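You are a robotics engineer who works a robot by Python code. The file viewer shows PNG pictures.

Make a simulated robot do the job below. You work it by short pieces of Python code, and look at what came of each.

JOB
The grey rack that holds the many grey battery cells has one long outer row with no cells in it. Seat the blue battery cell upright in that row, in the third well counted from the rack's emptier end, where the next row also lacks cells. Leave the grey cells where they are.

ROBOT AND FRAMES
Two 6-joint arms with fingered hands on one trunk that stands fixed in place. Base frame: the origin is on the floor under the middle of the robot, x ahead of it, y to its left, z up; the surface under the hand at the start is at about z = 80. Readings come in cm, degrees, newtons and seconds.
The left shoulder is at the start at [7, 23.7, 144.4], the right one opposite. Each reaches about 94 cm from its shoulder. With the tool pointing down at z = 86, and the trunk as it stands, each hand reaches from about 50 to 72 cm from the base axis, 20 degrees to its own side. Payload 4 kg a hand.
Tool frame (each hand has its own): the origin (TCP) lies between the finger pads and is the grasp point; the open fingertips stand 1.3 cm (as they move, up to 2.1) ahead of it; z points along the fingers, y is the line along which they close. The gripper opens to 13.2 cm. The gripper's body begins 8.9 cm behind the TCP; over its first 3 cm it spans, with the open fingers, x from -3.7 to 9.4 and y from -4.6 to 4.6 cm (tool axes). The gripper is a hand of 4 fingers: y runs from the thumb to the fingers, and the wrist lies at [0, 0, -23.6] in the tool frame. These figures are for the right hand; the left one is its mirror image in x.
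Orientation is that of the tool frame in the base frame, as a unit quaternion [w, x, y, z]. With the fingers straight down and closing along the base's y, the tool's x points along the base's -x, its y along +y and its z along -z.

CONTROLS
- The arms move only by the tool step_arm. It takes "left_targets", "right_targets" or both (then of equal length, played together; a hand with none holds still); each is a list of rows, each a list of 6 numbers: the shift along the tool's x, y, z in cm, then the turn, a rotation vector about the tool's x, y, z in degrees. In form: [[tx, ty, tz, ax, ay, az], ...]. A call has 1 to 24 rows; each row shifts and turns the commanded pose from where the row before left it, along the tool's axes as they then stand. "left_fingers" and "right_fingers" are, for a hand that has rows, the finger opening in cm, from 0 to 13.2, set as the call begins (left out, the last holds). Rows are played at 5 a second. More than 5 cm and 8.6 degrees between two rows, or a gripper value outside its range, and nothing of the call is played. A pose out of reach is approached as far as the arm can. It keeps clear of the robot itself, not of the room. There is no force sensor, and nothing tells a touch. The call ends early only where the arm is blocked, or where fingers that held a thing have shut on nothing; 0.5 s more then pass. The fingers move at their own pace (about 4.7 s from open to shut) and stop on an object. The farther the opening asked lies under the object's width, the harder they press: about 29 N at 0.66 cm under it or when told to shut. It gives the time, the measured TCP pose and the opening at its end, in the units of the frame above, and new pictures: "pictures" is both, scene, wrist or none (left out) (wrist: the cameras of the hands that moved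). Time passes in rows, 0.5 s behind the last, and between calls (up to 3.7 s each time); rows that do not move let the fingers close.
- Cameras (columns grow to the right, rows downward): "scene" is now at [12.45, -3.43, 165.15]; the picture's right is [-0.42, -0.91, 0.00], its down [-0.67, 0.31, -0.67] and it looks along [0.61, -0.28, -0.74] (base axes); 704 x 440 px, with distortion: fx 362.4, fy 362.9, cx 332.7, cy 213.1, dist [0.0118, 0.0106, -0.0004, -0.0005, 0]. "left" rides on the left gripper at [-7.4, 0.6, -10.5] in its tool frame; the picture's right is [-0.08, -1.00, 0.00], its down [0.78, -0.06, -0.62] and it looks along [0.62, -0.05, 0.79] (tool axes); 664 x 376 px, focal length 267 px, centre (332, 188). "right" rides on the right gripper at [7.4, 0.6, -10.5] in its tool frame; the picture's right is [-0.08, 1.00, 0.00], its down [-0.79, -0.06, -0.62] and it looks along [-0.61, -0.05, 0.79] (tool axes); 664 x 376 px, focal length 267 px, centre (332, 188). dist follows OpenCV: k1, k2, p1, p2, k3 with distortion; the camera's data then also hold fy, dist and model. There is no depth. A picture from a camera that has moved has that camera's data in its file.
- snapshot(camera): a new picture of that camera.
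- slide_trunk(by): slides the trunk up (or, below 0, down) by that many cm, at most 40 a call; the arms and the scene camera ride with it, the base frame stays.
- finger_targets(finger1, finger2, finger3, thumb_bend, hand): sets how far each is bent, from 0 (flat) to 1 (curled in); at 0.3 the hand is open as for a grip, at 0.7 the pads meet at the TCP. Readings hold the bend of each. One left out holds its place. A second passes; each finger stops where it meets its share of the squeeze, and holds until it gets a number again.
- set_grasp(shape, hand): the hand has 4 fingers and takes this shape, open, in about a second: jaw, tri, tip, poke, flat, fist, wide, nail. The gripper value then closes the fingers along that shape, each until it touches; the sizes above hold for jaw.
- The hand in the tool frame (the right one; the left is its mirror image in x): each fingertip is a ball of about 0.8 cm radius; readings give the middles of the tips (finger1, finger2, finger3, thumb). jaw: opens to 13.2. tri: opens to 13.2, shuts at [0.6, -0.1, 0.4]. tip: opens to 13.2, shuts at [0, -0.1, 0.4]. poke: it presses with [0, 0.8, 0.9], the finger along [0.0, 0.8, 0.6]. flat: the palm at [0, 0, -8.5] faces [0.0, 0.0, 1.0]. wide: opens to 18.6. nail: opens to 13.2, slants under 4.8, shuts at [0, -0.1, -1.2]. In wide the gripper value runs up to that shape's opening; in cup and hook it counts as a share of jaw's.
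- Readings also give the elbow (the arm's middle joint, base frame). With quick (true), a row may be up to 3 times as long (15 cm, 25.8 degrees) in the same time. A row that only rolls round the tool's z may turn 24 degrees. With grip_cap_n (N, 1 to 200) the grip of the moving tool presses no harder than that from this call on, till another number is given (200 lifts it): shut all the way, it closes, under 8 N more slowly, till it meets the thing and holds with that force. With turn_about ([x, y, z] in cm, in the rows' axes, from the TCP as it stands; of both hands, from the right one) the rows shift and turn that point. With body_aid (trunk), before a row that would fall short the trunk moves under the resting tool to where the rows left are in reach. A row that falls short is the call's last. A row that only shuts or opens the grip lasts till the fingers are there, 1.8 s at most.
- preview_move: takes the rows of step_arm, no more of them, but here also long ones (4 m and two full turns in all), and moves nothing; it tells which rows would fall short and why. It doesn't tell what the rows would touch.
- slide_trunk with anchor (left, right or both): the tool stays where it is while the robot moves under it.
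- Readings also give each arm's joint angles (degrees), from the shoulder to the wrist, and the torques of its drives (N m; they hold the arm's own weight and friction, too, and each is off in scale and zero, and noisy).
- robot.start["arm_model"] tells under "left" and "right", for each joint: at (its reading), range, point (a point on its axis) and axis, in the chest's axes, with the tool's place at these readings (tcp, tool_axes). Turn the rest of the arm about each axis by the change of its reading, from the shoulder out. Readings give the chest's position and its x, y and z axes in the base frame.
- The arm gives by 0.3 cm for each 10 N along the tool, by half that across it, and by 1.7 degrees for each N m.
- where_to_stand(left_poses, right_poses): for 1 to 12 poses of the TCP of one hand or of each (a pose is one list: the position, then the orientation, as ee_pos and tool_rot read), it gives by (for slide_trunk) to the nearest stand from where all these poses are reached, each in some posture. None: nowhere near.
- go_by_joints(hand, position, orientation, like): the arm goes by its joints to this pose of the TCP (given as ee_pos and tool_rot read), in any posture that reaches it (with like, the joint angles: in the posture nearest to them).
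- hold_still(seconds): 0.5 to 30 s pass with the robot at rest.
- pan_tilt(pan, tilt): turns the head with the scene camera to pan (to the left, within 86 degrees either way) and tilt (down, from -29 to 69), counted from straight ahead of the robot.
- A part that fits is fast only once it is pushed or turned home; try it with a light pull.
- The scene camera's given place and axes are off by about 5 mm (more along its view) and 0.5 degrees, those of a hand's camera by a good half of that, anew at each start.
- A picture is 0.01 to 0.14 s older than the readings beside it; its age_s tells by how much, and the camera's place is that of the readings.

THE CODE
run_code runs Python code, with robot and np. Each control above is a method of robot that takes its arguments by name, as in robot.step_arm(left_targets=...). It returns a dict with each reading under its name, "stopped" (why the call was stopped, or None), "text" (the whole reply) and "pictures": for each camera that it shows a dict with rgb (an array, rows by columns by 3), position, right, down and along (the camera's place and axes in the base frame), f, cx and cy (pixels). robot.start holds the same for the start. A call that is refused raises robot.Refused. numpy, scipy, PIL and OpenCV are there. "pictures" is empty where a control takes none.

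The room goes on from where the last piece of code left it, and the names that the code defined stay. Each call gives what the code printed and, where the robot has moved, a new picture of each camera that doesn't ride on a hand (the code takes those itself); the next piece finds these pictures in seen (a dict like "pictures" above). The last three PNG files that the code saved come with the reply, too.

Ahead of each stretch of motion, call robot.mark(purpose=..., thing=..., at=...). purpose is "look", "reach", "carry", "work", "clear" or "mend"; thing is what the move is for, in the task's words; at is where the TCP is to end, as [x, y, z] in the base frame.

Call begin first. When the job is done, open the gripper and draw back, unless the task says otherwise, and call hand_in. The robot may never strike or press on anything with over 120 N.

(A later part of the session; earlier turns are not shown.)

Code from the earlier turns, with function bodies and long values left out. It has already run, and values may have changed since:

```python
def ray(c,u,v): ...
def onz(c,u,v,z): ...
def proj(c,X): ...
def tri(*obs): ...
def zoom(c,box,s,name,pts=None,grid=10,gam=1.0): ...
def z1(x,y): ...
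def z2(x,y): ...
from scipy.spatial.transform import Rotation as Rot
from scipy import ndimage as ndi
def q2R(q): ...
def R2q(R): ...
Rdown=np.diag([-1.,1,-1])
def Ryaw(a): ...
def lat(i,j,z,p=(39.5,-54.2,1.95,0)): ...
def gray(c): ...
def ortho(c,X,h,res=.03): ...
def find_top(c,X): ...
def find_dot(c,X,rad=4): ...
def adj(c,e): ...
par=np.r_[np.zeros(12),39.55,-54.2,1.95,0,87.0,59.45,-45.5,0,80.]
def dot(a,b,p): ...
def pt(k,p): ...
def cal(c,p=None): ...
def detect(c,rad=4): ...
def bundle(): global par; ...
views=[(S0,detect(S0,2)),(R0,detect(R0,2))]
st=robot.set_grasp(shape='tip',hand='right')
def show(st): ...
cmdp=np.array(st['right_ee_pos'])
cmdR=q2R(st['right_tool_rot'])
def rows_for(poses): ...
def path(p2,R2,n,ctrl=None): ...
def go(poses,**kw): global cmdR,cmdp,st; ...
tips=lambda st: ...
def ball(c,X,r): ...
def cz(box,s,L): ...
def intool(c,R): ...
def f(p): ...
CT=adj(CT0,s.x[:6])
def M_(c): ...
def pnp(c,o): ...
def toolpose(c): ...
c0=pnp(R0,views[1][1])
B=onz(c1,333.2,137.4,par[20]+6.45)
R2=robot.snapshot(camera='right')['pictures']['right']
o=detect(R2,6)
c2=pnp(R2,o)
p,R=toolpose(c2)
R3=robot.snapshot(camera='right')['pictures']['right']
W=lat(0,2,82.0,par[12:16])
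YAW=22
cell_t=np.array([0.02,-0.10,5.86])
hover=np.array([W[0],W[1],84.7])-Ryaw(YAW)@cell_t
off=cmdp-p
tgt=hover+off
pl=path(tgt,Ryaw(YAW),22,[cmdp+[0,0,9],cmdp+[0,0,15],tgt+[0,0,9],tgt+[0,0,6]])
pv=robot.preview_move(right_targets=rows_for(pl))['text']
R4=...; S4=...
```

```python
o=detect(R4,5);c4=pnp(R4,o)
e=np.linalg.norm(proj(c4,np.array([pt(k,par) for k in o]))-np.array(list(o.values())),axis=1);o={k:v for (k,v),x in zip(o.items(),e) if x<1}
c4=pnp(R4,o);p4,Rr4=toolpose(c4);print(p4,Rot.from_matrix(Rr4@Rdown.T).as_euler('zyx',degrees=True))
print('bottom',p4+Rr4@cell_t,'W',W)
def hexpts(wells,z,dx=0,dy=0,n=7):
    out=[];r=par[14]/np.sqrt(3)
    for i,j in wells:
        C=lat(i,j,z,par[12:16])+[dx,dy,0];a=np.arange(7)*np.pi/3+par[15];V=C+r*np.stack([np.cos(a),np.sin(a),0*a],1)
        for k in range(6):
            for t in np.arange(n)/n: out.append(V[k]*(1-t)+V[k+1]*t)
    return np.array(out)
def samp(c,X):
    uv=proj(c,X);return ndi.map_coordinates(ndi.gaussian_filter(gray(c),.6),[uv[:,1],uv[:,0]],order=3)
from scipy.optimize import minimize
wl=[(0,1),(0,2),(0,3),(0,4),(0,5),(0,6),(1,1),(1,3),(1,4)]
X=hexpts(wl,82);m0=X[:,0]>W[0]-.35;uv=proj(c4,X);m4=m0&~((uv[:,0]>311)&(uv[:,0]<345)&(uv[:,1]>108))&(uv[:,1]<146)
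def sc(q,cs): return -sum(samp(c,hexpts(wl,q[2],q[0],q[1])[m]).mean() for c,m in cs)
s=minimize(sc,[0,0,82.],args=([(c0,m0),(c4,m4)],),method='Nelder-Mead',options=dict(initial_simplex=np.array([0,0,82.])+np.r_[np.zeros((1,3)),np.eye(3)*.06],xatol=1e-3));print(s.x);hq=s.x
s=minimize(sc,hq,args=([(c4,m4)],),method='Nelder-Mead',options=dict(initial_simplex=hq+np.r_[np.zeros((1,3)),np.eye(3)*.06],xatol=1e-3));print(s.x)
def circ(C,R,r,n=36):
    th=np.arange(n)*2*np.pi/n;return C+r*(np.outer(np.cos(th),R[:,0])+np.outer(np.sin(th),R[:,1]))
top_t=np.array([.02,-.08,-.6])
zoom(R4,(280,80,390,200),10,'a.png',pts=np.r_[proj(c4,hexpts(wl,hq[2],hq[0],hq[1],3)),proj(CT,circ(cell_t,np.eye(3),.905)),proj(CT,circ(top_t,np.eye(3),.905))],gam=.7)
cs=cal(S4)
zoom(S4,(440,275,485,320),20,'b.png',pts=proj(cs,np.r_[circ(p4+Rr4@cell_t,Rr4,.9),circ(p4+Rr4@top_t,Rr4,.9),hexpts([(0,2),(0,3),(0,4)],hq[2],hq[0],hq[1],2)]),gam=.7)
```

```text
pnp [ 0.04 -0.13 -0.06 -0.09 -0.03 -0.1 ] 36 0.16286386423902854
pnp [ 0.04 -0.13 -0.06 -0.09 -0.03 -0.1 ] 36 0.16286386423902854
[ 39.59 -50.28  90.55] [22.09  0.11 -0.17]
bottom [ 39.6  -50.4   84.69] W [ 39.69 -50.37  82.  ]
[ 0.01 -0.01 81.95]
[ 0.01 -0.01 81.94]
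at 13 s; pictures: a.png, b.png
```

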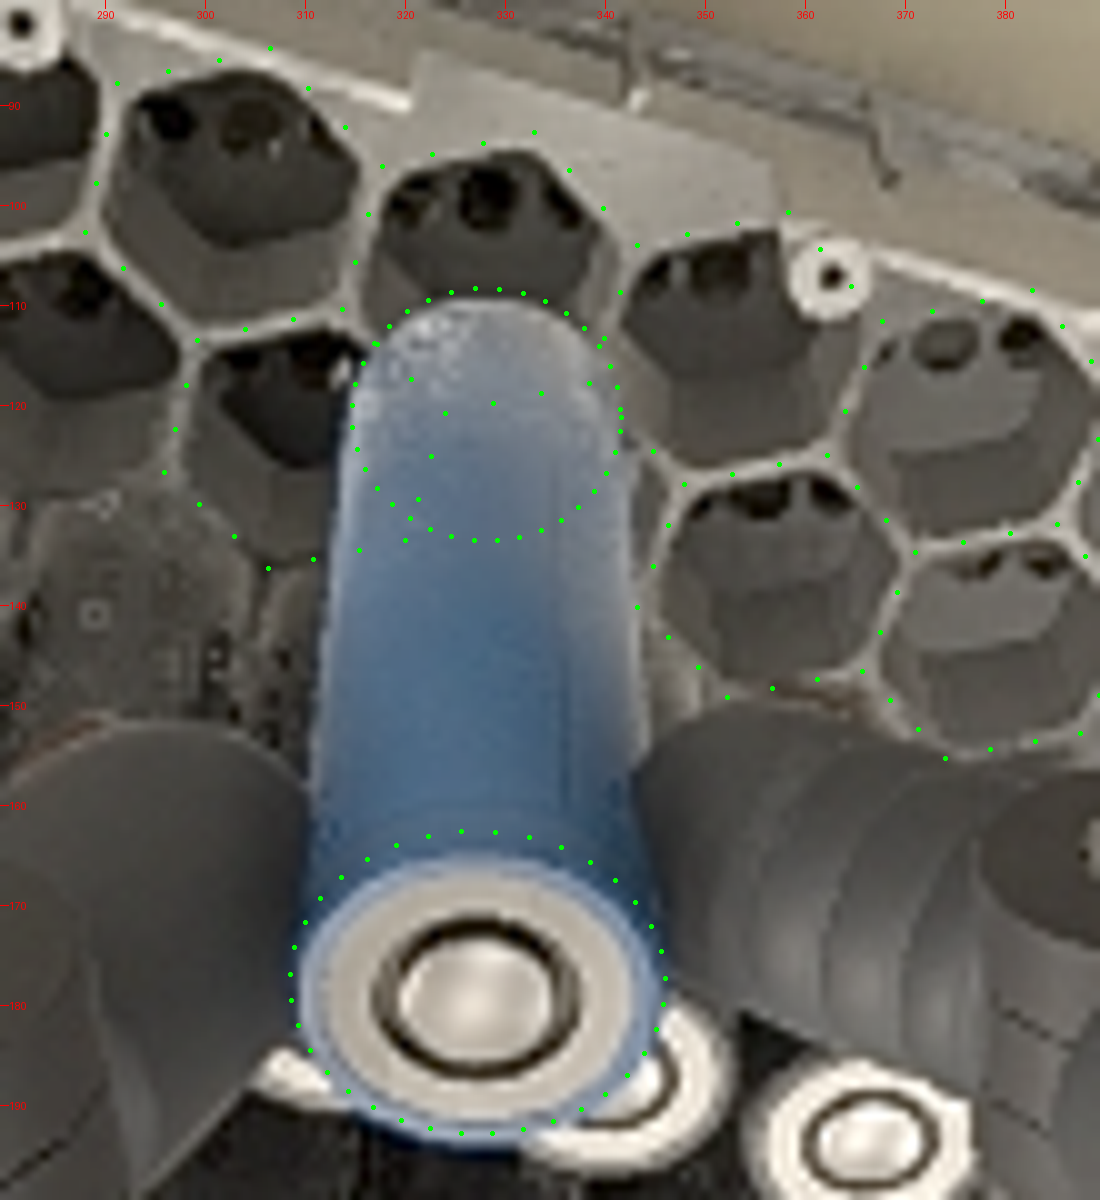

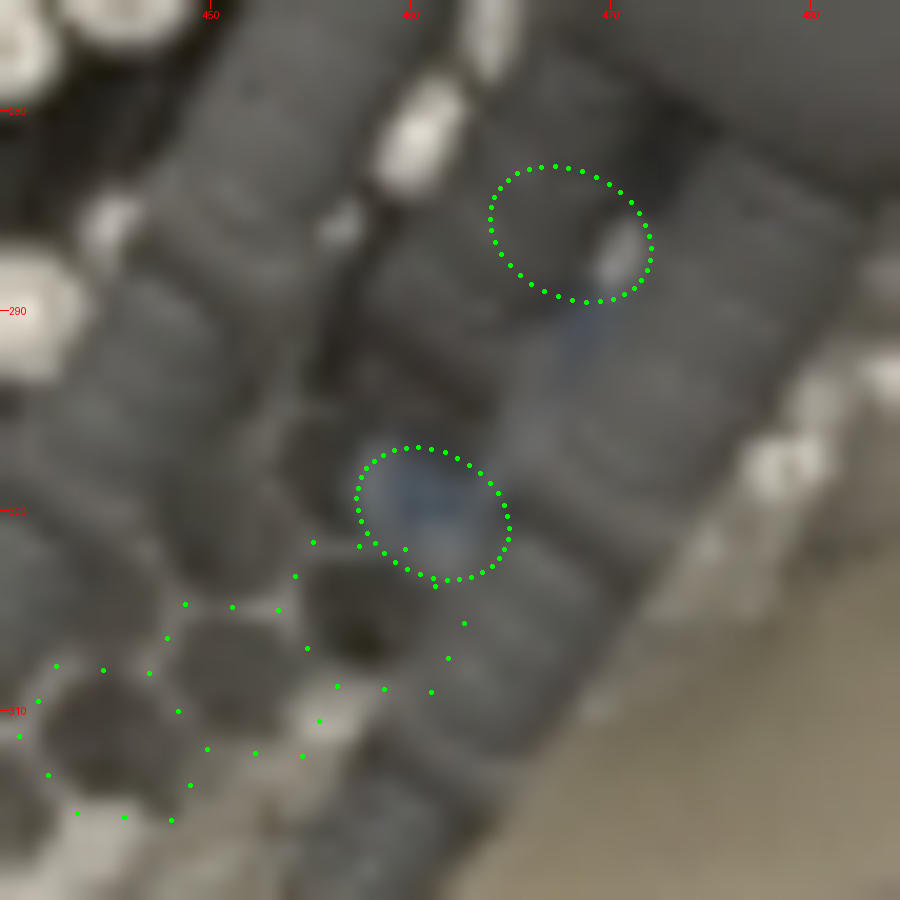

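```python
views.append((R4,o))
go(path(cmdp+[0.05,0.03,-2.45],cmdR,4))
R5=robot.snapshot(camera='right')['pictures']['right'];S5=robot.snapshot(camera='scene')['pictures']['scene']
def locate(Rk):
    o=detect(Rk,5);c=pnp(Rk,o)
    e=np.linalg.norm(proj(c,np.array([pt(k,par) for k in o]))-np.array(list(o.values())),axis=1);o={k:v for (k,v),x in zip(o.items(),e) if x<1}
    c=pnp(Rk,o);p,R=toolpose(c);print('tcp',p,Rot.from_matrix(R@Rdown.T).as_euler('zyx',degrees=True),'cmd-off',cmdp-off);return c,p,R,o
c5,p5,Rr5,o5=locate(R5)
cell_t=np.array([-0.02,-0.13,5.85]);top_t=np.array([-.01,-.09,-.61])
print('bottom',p5+Rr5@cell_t,'W',W)
zoom(R5,(290,90,370,160),14,'a.png',gam=.7)
zoom(R5,(280,85,390,200),10,'b.png',pts=np.r_[proj(c5,hexpts(wl,hq[2],hq[0],hq[1],3)),proj(CT,circ(cell_t,np.eye(3),.905)),proj(CT,circ(top_t,np.eye(3),.905))],gam=.7)
```

```text
None {'t': 15.2, 'right_ee_pos': [39.98, -50.12, 88.14], 'right_tool_rot': [-0.003, -0.192, 0.981, -0.001], 'right_grip_width': 1.42, 'right_shape': 'tip', 'right_bend': [0.15, 0.67, 0.15, 0.65], 'right_fingertips': [[2.34, 8.78, 0.03], [-0.02, 1.39, 0.51], [-2.35, 8.82, 0.02], [0.07, -1.73, 0.33]], 'right_joint angles': [-8.4, 44.0, 0.0, 91.6, 43.8, -82.9, -111.1], 'right_joint torques': [7.61, 14.39, 0.03, 5.67, 0.07, -0.01, 0.09], 'right_elbow': [6.46, -48.74, 118.24], "right joints allow a turn about the tool's z of": [280.0, -60.0], 'chest position': [0.09, -0.05, 144.47]}
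pnp [ 0.11 -0.04 -0.1  -0.06 -0.03 -0.08] 38 0.1342884375753215
pnp [ 0.11 -0.04 -0.1  -0.06 -0.03 -0.08] 38 0.1342884375753215
tcp [ 39.78 -50.35  88.11] [22.07  0.16 -0.2 ] cmd-off [ 39.72 -50.24  88.11]
bottom [ 39.84 -50.49  82.26] W [ 39.69 -50.37  82.  ]
at 15 s; pictures: scene, a.png, b.png
```

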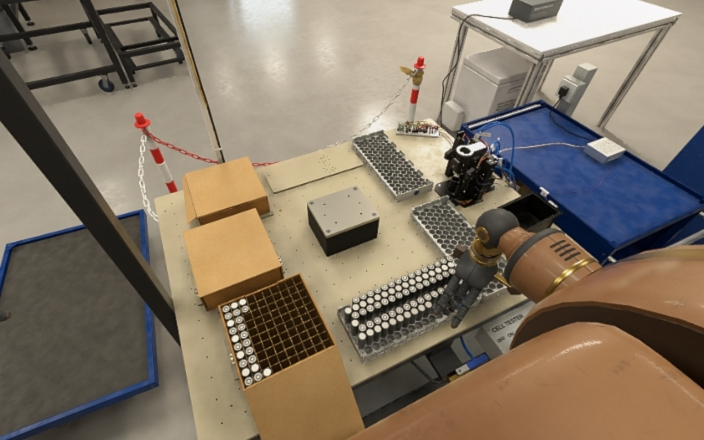

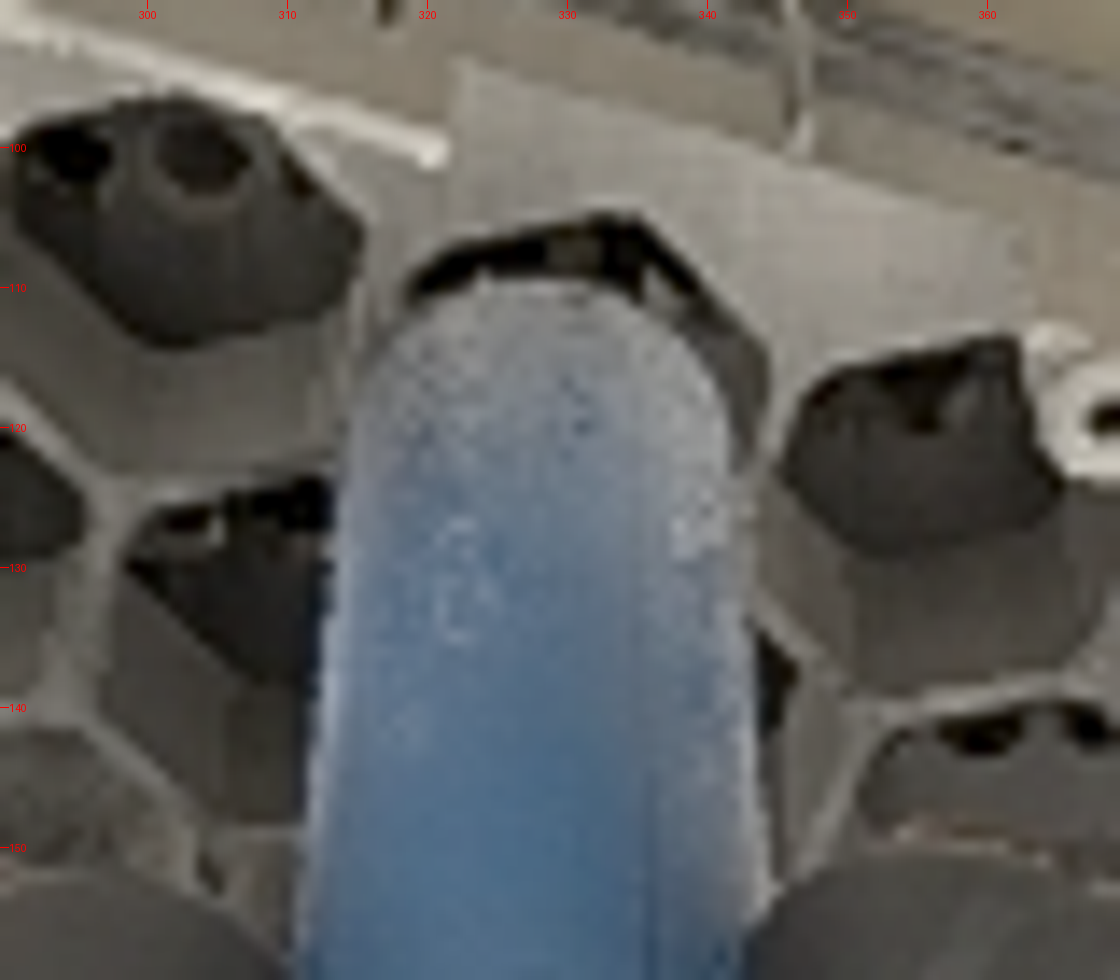

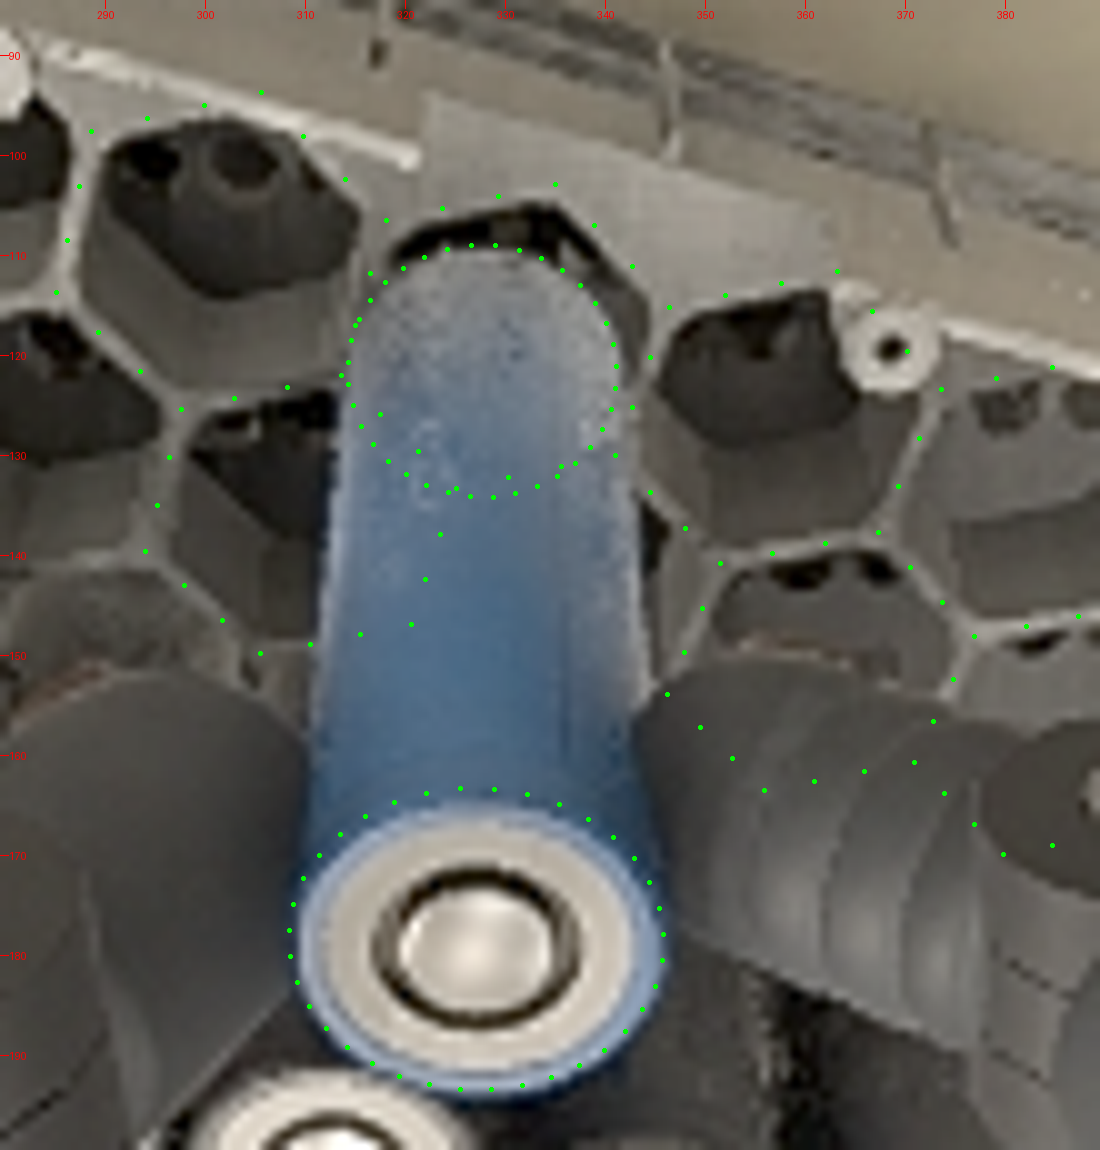

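```python
def check(name='a.png'):
    global Rk,ck,pk,Rrk
    Rk=robot.snapshot(camera='right')['pictures']['right']
    ck,pk,Rrk,ok=locate(Rk)
    print('bottom',pk+Rrk@cell_t,'err',pk+Rrk@cell_t-(W+[hq[0],hq[1],hq[2]-82]))
    zoom(Rk,(280,85,390,200),10,name,pts=np.r_[proj(ck,hexpts(wl,hq[2],hq[0],hq[1],2)),proj(CT,circ(cell_t,np.eye(3),.905,18)),proj(CT,circ(top_t,np.eye(3),.905,18))],gam=.7)
go([(cmdp+[-0.13,0.11,-0.1],cmdR)])
check()
```

```text
None {'t': 16.3, 'right_ee_pos': [39.86, -50.1, 88.08], 'right_tool_rot': [-0.003, -0.192, 0.981, -0.001], 'right_grip_width': 1.43, 'right_shape': 'tip', 'right_bend': [0.15, 0.67, 0.15, 0.65], 'right_fingertips': [[2.39, 8.71, -0.08], [-0.02, 1.39, 0.51], [-2.35, 8.64, -0.03], [0.07, -1.73, 0.33]], 'right_joint angles': [-8.6, 43.7, 0.0, 91.8, 43.5, -82.9, -110.9], 'right_joint torques': [8.45, 13.47, 0.35, 6.14, -0.03, -0.15, 0.06], 'right_elbow': [5.95, -48.13, 118.31], "right joints allow a turn about the tool's z of": [280.0, -60.0], 'chest position': [-0.01, 0.01, 144.39]}
pnp [-0.   -0.07 -0.07 -0.07  0.07 -0.12] 39 0.1424994644672779
pnp [-0.   -0.07 -0.07 -0.07  0.07 -0.12] 39 0.1424994644672779
tcp [ 39.53 -50.23  87.97] [22.07  0.15 -0.2 ] cmd-off [ 39.59 -50.13  88.01]
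bottom [ 39.58 -50.36  82.13] err [-0.12  0.02  0.18]
at 16 s; pictures: scene, a.png
```

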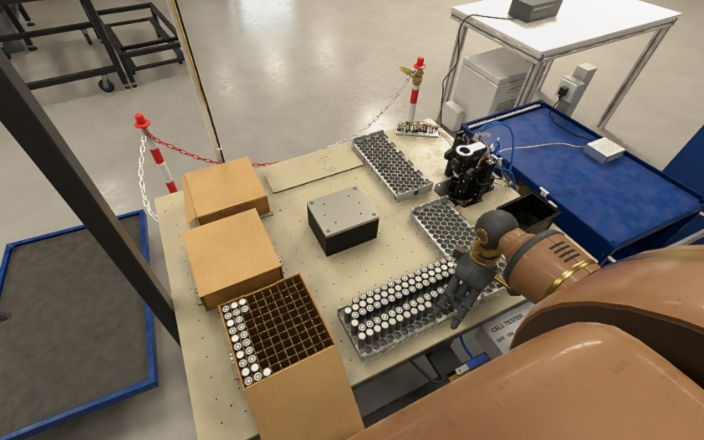

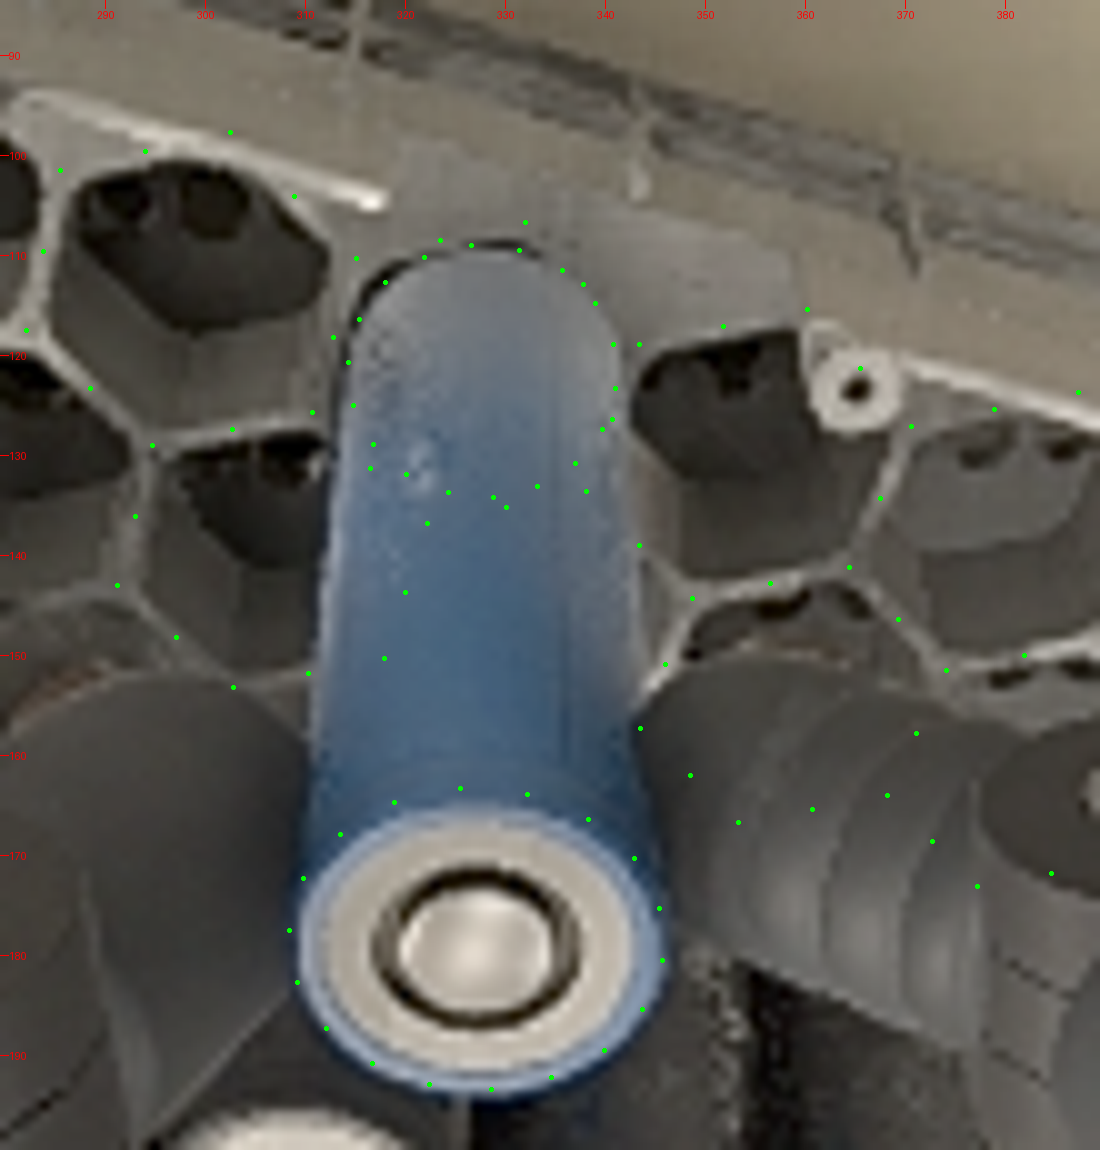

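```python
check()
s_=robot.snapshot(camera='scene');print(s_['text'])
```

```text
pnp [-0.   -0.07 -0.07 -0.07  0.07 -0.12] 39 0.14042254371997842
pnp [-0.   -0.07 -0.07 -0.07  0.07 -0.12] 39 0.14042254371997842
tcp [ 39.53 -50.23  87.97] [22.07  0.15 -0.2 ] cmd-off [ 39.59 -50.13  88.01]
bottom [ 39.58 -50.36  82.12] err [-0.12  0.02  0.18]
taken
at 16 s; pictures: a.png
```

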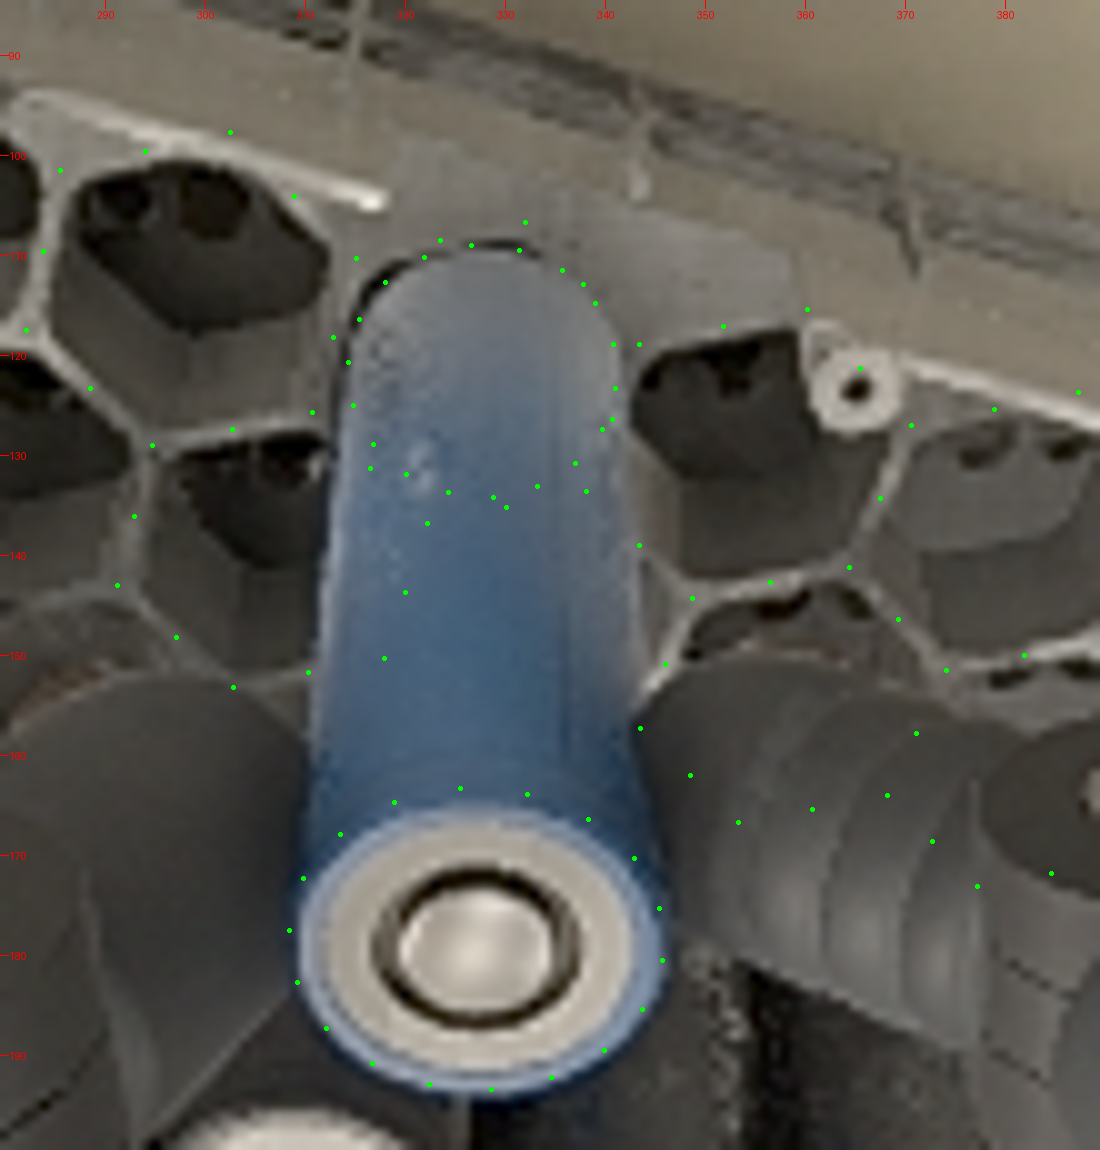

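```python
go([(cmdp+[0.06,-0.01,-0.05],cmdR),(cmdp+[0.06,-0.01,-0.2],cmdR),(cmdp+[0.06,-0.01,-0.42],cmdR)])
check()
```

```text
None {'t': 17.4, 'right_ee_pos': [39.72, -50.01, 87.7], 'right_tool_rot': [-0.002, -0.192, 0.981, 0.0], 'right_grip_width': 1.43, 'right_shape': 'tip', 'right_bend': [0.18, 0.66, 0.18, 0.65], 'right_fingertips': [[2.26, 8.47, 0.22], [-0.02, 1.39, 0.51], [-2.32, 8.4, 0.16], [0.02, -1.56, 0.28]], 'right_joint angles': [-8.5, 43.4, 0.0, 91.4, 43.2, -82.6, -111.1], 'right_joint torques': [8.23, 12.88, -0.41, 5.38, 0.0, -0.08, 0.03], 'right_elbow': [6.34, -48.36, 118.26], "right joints allow a turn about the tool's z of": [280.0, -60.0], 'chest position': [-0.04, 0.0, 144.39]}
pnp [ 0.02 -0.14 -0.04 -0.06 -0.13 -0.04] 40 0.14400107924063832
pnp [ 0.02 -0.14 -0.04 -0.06 -0.12 -0.05] 39 0.13202106516797585
tcp [ 39.55 -50.2   87.71] [21.97  0.05 -0.24] cmd-off [ 39.65 -50.14  87.59]
bottom [ 39.62 -50.34  81.86] err [-0.08  0.05 -0.09]
at 17 s; pictures: scene, a.png
```

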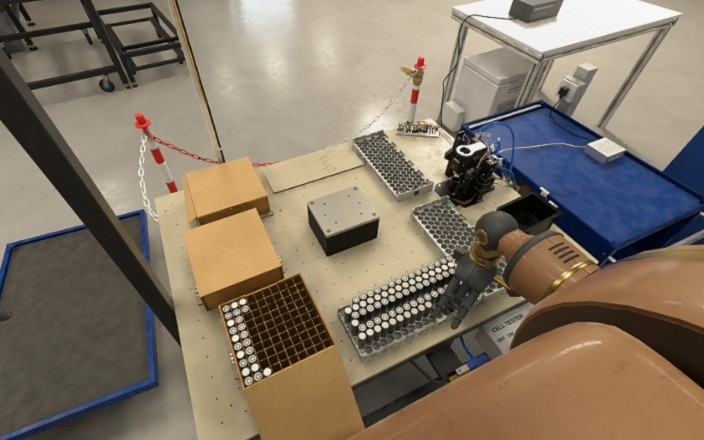

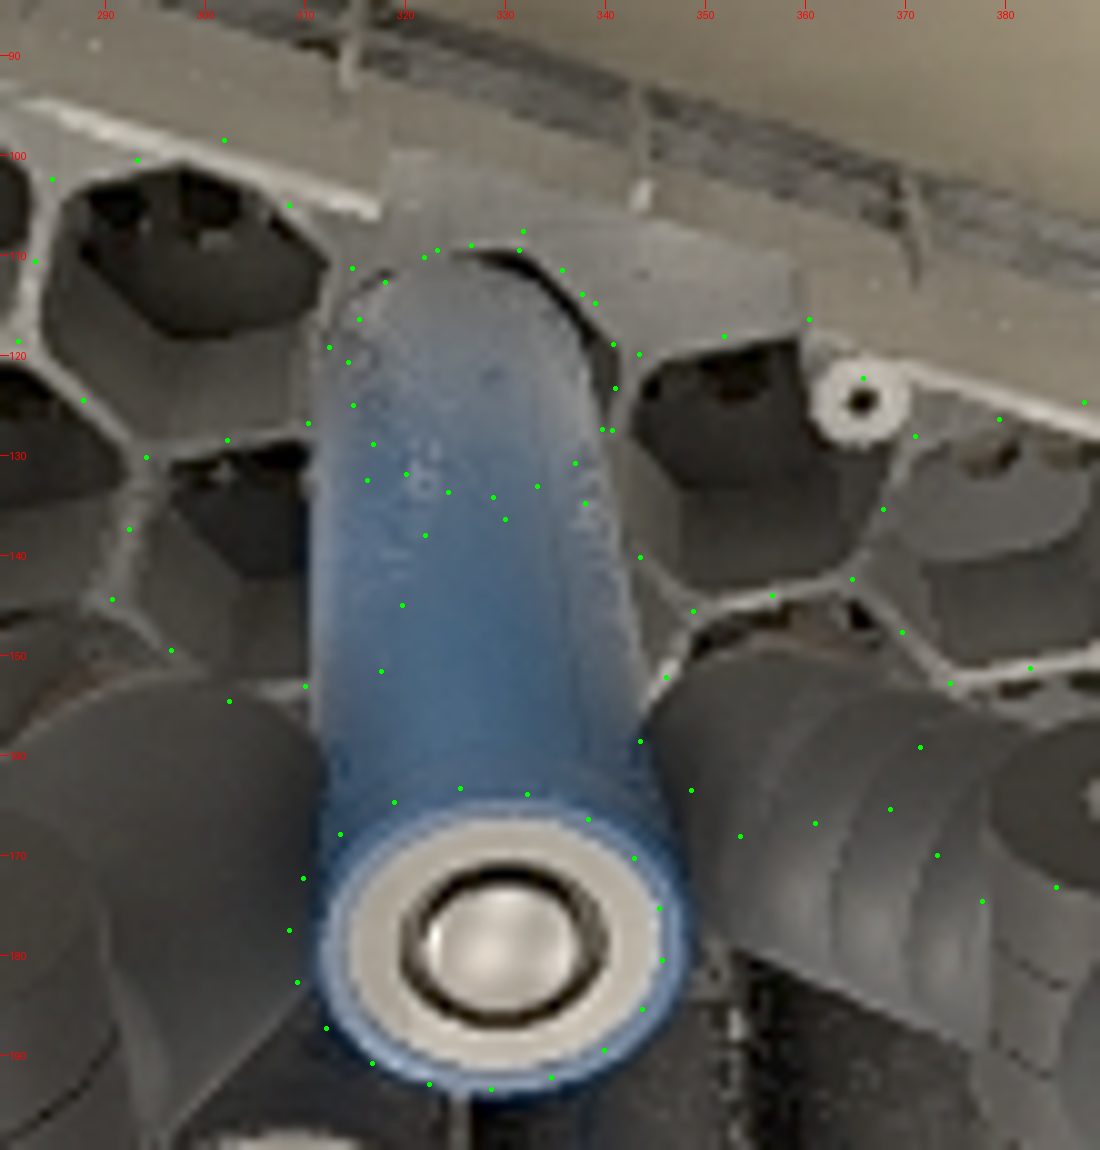

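```python
R7=Rk
def topfit(c,u0,v0):
    a=c['rgb'].astype(np.float32);G=a.mean(2);out=[]
    th=np.linspace(0,2*np.pi,72,endpoint=False)
    for it in range(3):
        rr=np.arange(7,12,.1);U=u0+np.outer(np.cos(th),rr);V=v0+.79*np.outer(np.sin(th),rr)
        pr=ndi.map_coordinates(G,[V,U],order=3);w=np.clip((pr.max(1,keepdims=True)+pr.min(1,keepdims=True))/2-pr,0,None);re=(w*rr).sum(1)/w.sum(1)
        A=np.stack([np.cos(th),np.sin(th),np.ones(72)],1);s=np.linalg.lstsq(A,re,rcond=None)[0];u0+=s[0];v0+=.79*s[1]
    rr=np.arange(14,17.2,.1);U=u0+np.outer(np.cos(th),rr);V=v0+.79*np.outer(np.sin(th),rr)
    pr=ndi.map_coordinates(a[...,0]/(a[...,2]+1),[V,U],order=3);d=np.clip(-np.gradient(pr,axis=1),0,None)**2;re=(d*rr).sum(1)/d.sum(1)
    s2=np.linalg.lstsq(A,re,rcond=None)[0]
    return np.array([u0,v0,s[2],s2[2]])
for c in(R2,R3,R4,R5):print(topfit(c,327.2,179))
print(topfit(R7,330,179))
Sk=robot.snapshot(camera='scene')['pictures']['scene']
avg=np.mean([robot.snapshot(camera='right')['pictures']['right']['rgb'].astype(float) for _ in range(4)],0)
Ra=dict(Rk,rgb=avg.astype(np.uint8))
zoom(Ra,(298,98,358,150),20,'a.png',gam=.6,grid=5)
zoom(Sk,(440,280,485,325),20,'b.png',pts=proj(cal(Sk),np.r_[circ(pk+Rrk@cell_t,Rrk,.9,12),circ(pk+Rrk@top_t,Rrk,.9,12),hexpts([(0,3),(0,4)],hq[2],hq[0],hq[1],1)]),gam=.6)
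print(proj(ck,W+[hq[0],hq[1],hq[2]-82]))
```

```text
[327.51 179.41   9.06  15.48]
[327.26 179.52   9.11  15.51]
[327.19 179.58   9.12  15.48]
[327.18 179.55   9.12  15.49]
[329.72 179.31   9.14  15.68]
[[326.74 123.46]]
at 17 s; pictures: a.png, b.png
```

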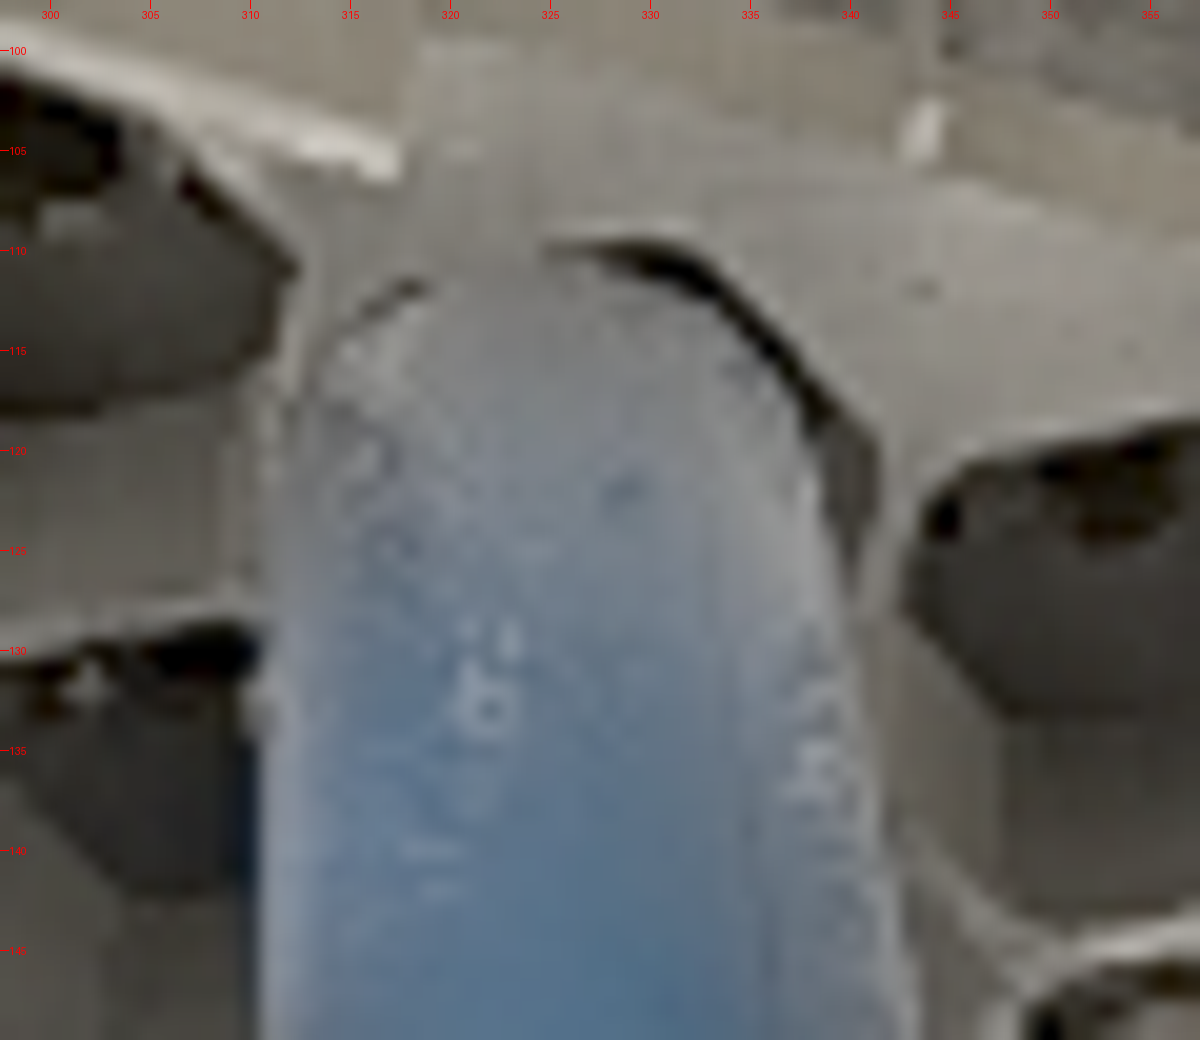

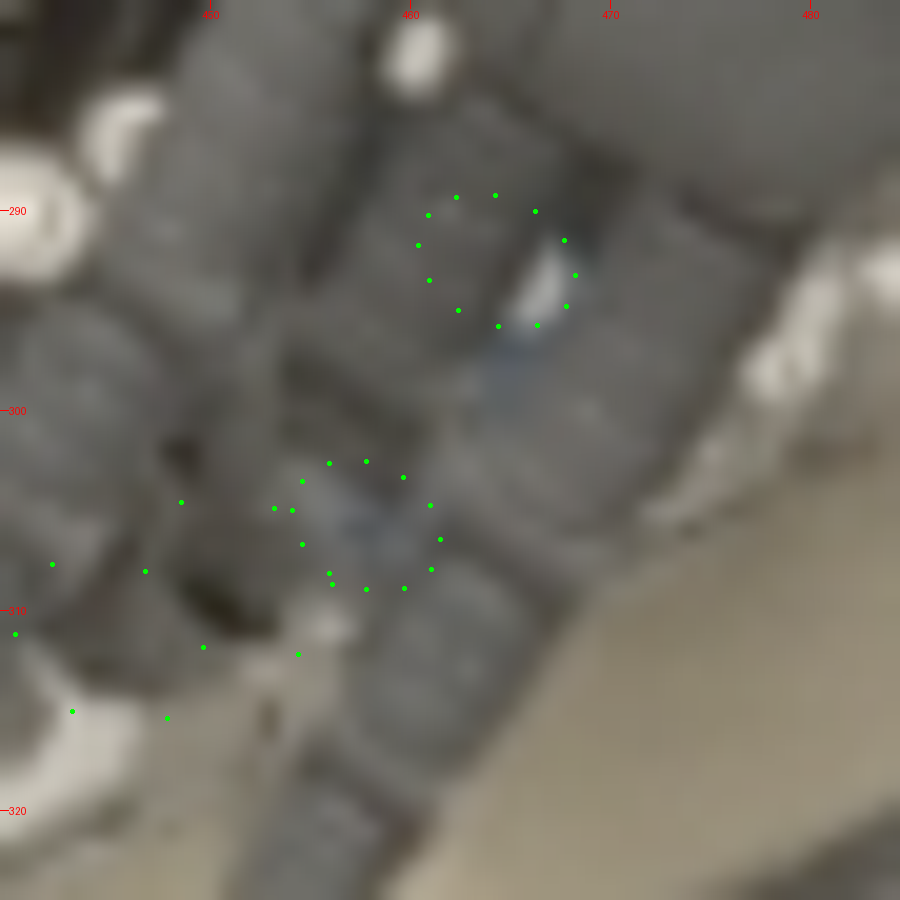

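```python
def rel(shift,rv,about=(0,0,0),n=3):
    out=[];a=np.array(about,float)
    for t in np.arange(1,n+1)/n:
        Rr=Rot.from_rotvec(np.array(rv)*t,degrees=True).as_matrix()
        out.append((cmdp+cmdR@(np.array(shift)*t+a-Rr@a),cmdR@Rr))
    return out
go(rel([-0.05,0,-0.02],[-2,0,0],(0,0,.45),3))
check();print(topfit(Rk,329,179),proj(ck,W+[hq[0],hq[1],hq[2]-82]))
zoom(Rk,(298,98,358,150),20,'b.png',gam=.6,grid=5)
```

```text
None {'t': 18.2, 'right_ee_pos': [39.89, -49.89, 87.77], 'right_tool_rot': [-0.003, -0.192, 0.981, 0.015], 'right_grip_width': 1.43, 'right_shape': 'tip', 'right_bend': [0.18, 0.66, 0.18, 0.65], 'right_fingertips': [[2.26, 8.47, 0.22], [-0.02, 1.39, 0.51], [-2.32, 8.4, 0.16], [0.02, -1.56, 0.28]], 'right_joint angles': [-7.7, 43.7, 0.0, 90.0, 45.2, -83.0, -112.3], 'right_joint torques': [7.85, 13.52, -0.06, 5.95, 0.09, -0.07, 0.09], 'right_elbow': [6.58, -48.58, 118.06], "right joints allow a turn about the tool's z of": [280.0, -60.0], 'chest position': [-0.01, 0.02, 144.39]}
pnp [ 0.16 -0.21 -0.03 -0.06 -0.18 -0.22] 29 0.1376014081394601
pnp [ 0.16 -0.21 -0.03 -0.06 -0.18 -0.22] 29 0.1376014081394601
tcp [ 39.66 -50.14  87.68] [21.98  0.53  1.27] cmd-off [ 39.7  -50.14  87.61]
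bottom [ 39.67 -50.12  81.83] err [-0.02  0.26 -0.12]
[330.42 179.57   9.09  15.61] [[323.93 122.  ]]
at 18 s; pictures: scene, a.png, b.png
```

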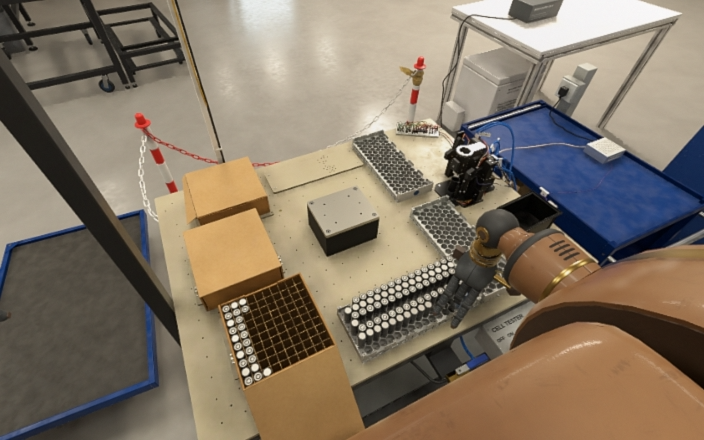

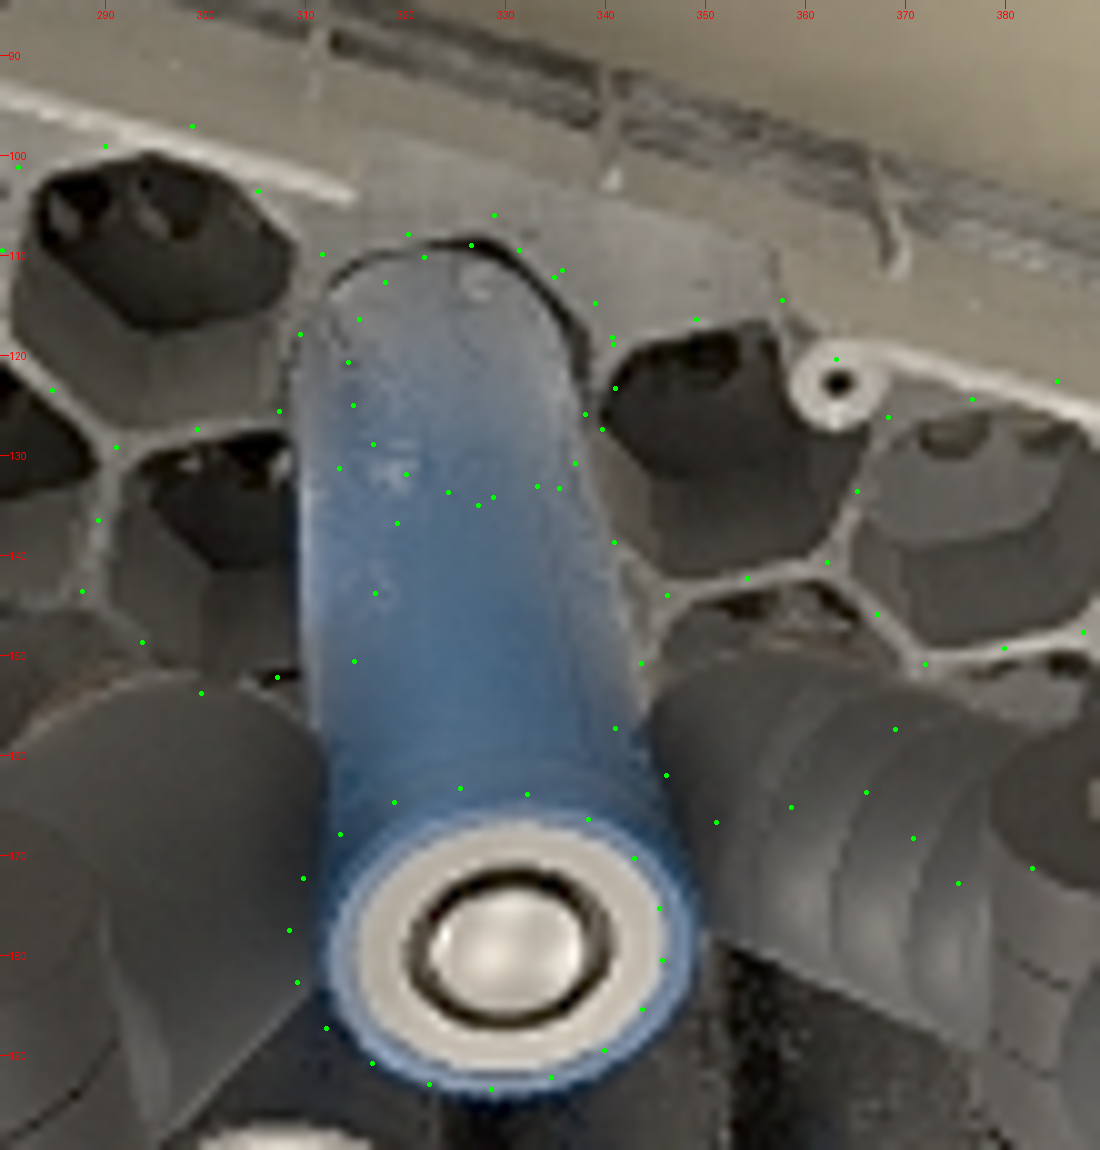

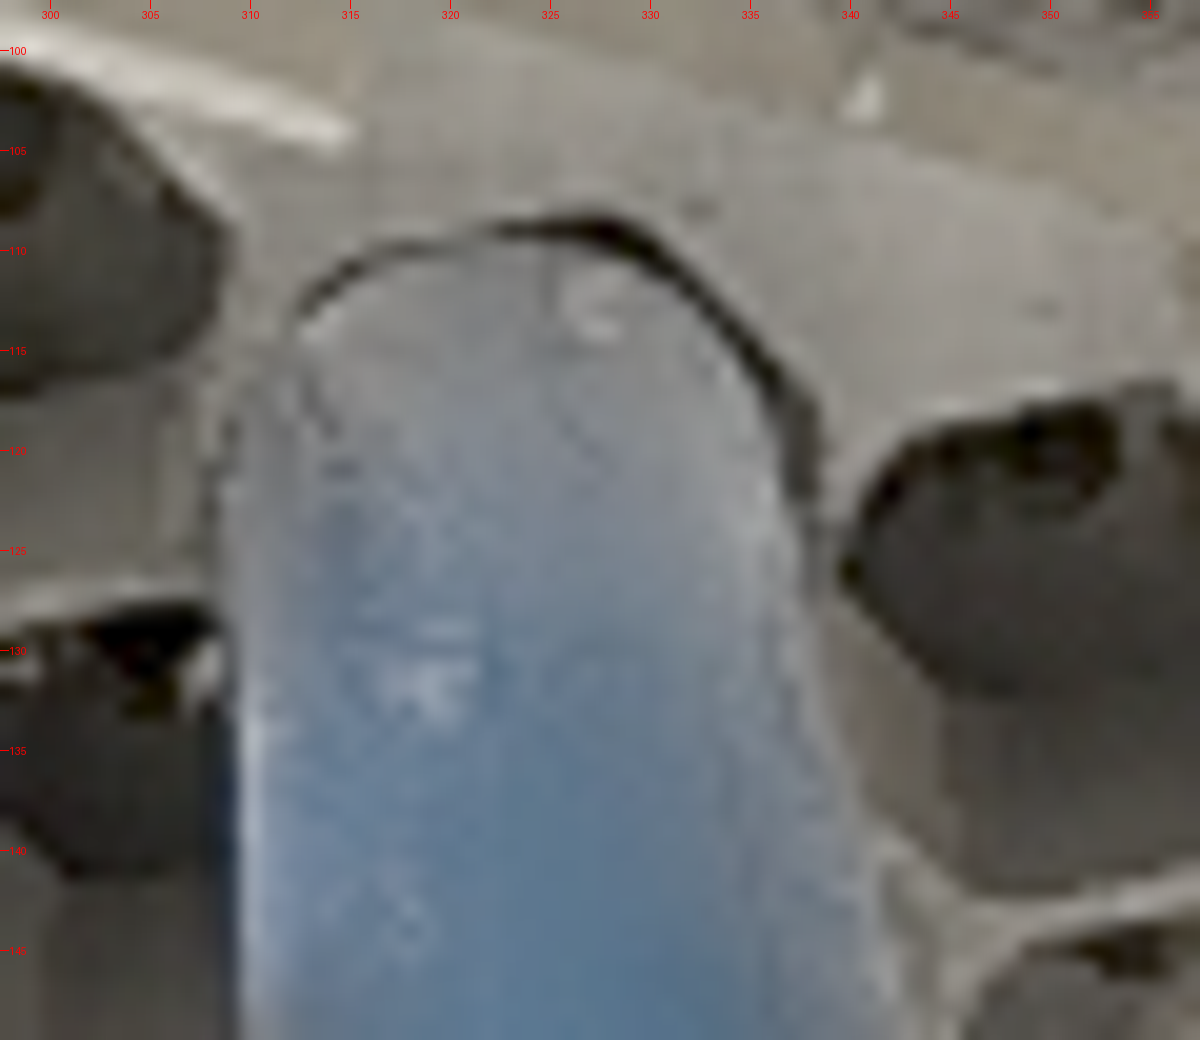

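```python
pl=rel([0,0,0.05],[-2,0,0],(0,0,3.0),3)
pl+=[(pl[-1][0]+[0,0,-.12],pl[-1][1]),(pl[-1][0]+[0,0,-.25],pl[-1][1])]
go(pl)
check();tf=topfit(Rk,330,179);print(tf,proj(ck,W+[hq[0],hq[1],hq[2]-82]))
zoom(Rk,(298,98,358,150),20,'b.png',gam=.6,grid=5)
def topw(tf):
    o_,d=ray(CT,tf[0],tf[1]-.7);t=o_+d*(-.65-o_[2])/d[2];return t,pk+Rrk@t-W
print(topw(tf))
```

```text
None {'t': 19.7, 'right_ee_pos': [39.82, -49.99, 87.53], 'right_tool_rot': [-0.007, -0.191, 0.981, 0.036], 'right_grip_width': 1.42, 'right_shape': 'tip', 'right_bend': [0.18, 0.66, 0.18, 0.65], 'right_fingertips': [[2.26, 8.47, 0.22], [-0.02, 1.39, 0.51], [-2.32, 8.4, 0.16], [0.02, -1.56, 0.28]], 'right_joint angles': [-6.6, 43.6, 0.0, 87.6, 47.5, -83.3, -114.2], 'right_joint torques': [8.39, 14.49, 0.08, 5.65, 0.24, -0.09, 0.04], 'right_elbow': [7.08, -48.47, 118.35], "right joints allow a turn about the tool's z of": [280.0, -50.0], 'chest position': [-0.05, -0.02, 144.39]}
pnp [ 0.11 -0.09 -0.22  0.01 -0.03 -0.14] 39 0.12910588471441997
pnp [ 0.11 -0.09 -0.22  0.01 -0.03 -0.14] 39 0.12910588471441997
tcp [ 39.61 -50.22  87.37] [21.9   1.49  3.6 ] cmd-off [ 39.74 -50.24  87.3 ]
bottom [ 39.53 -49.96  81.52] err [-0.17  0.42 -0.43]
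[330.54 179.38   9.14  15.62] [[321.3  125.42]]
(array([ 0.03,  0.08, -0.65]), array([-0.11,  0.18,  6.02]))
at 20 s; pictures: scene, a.png, b.png
```

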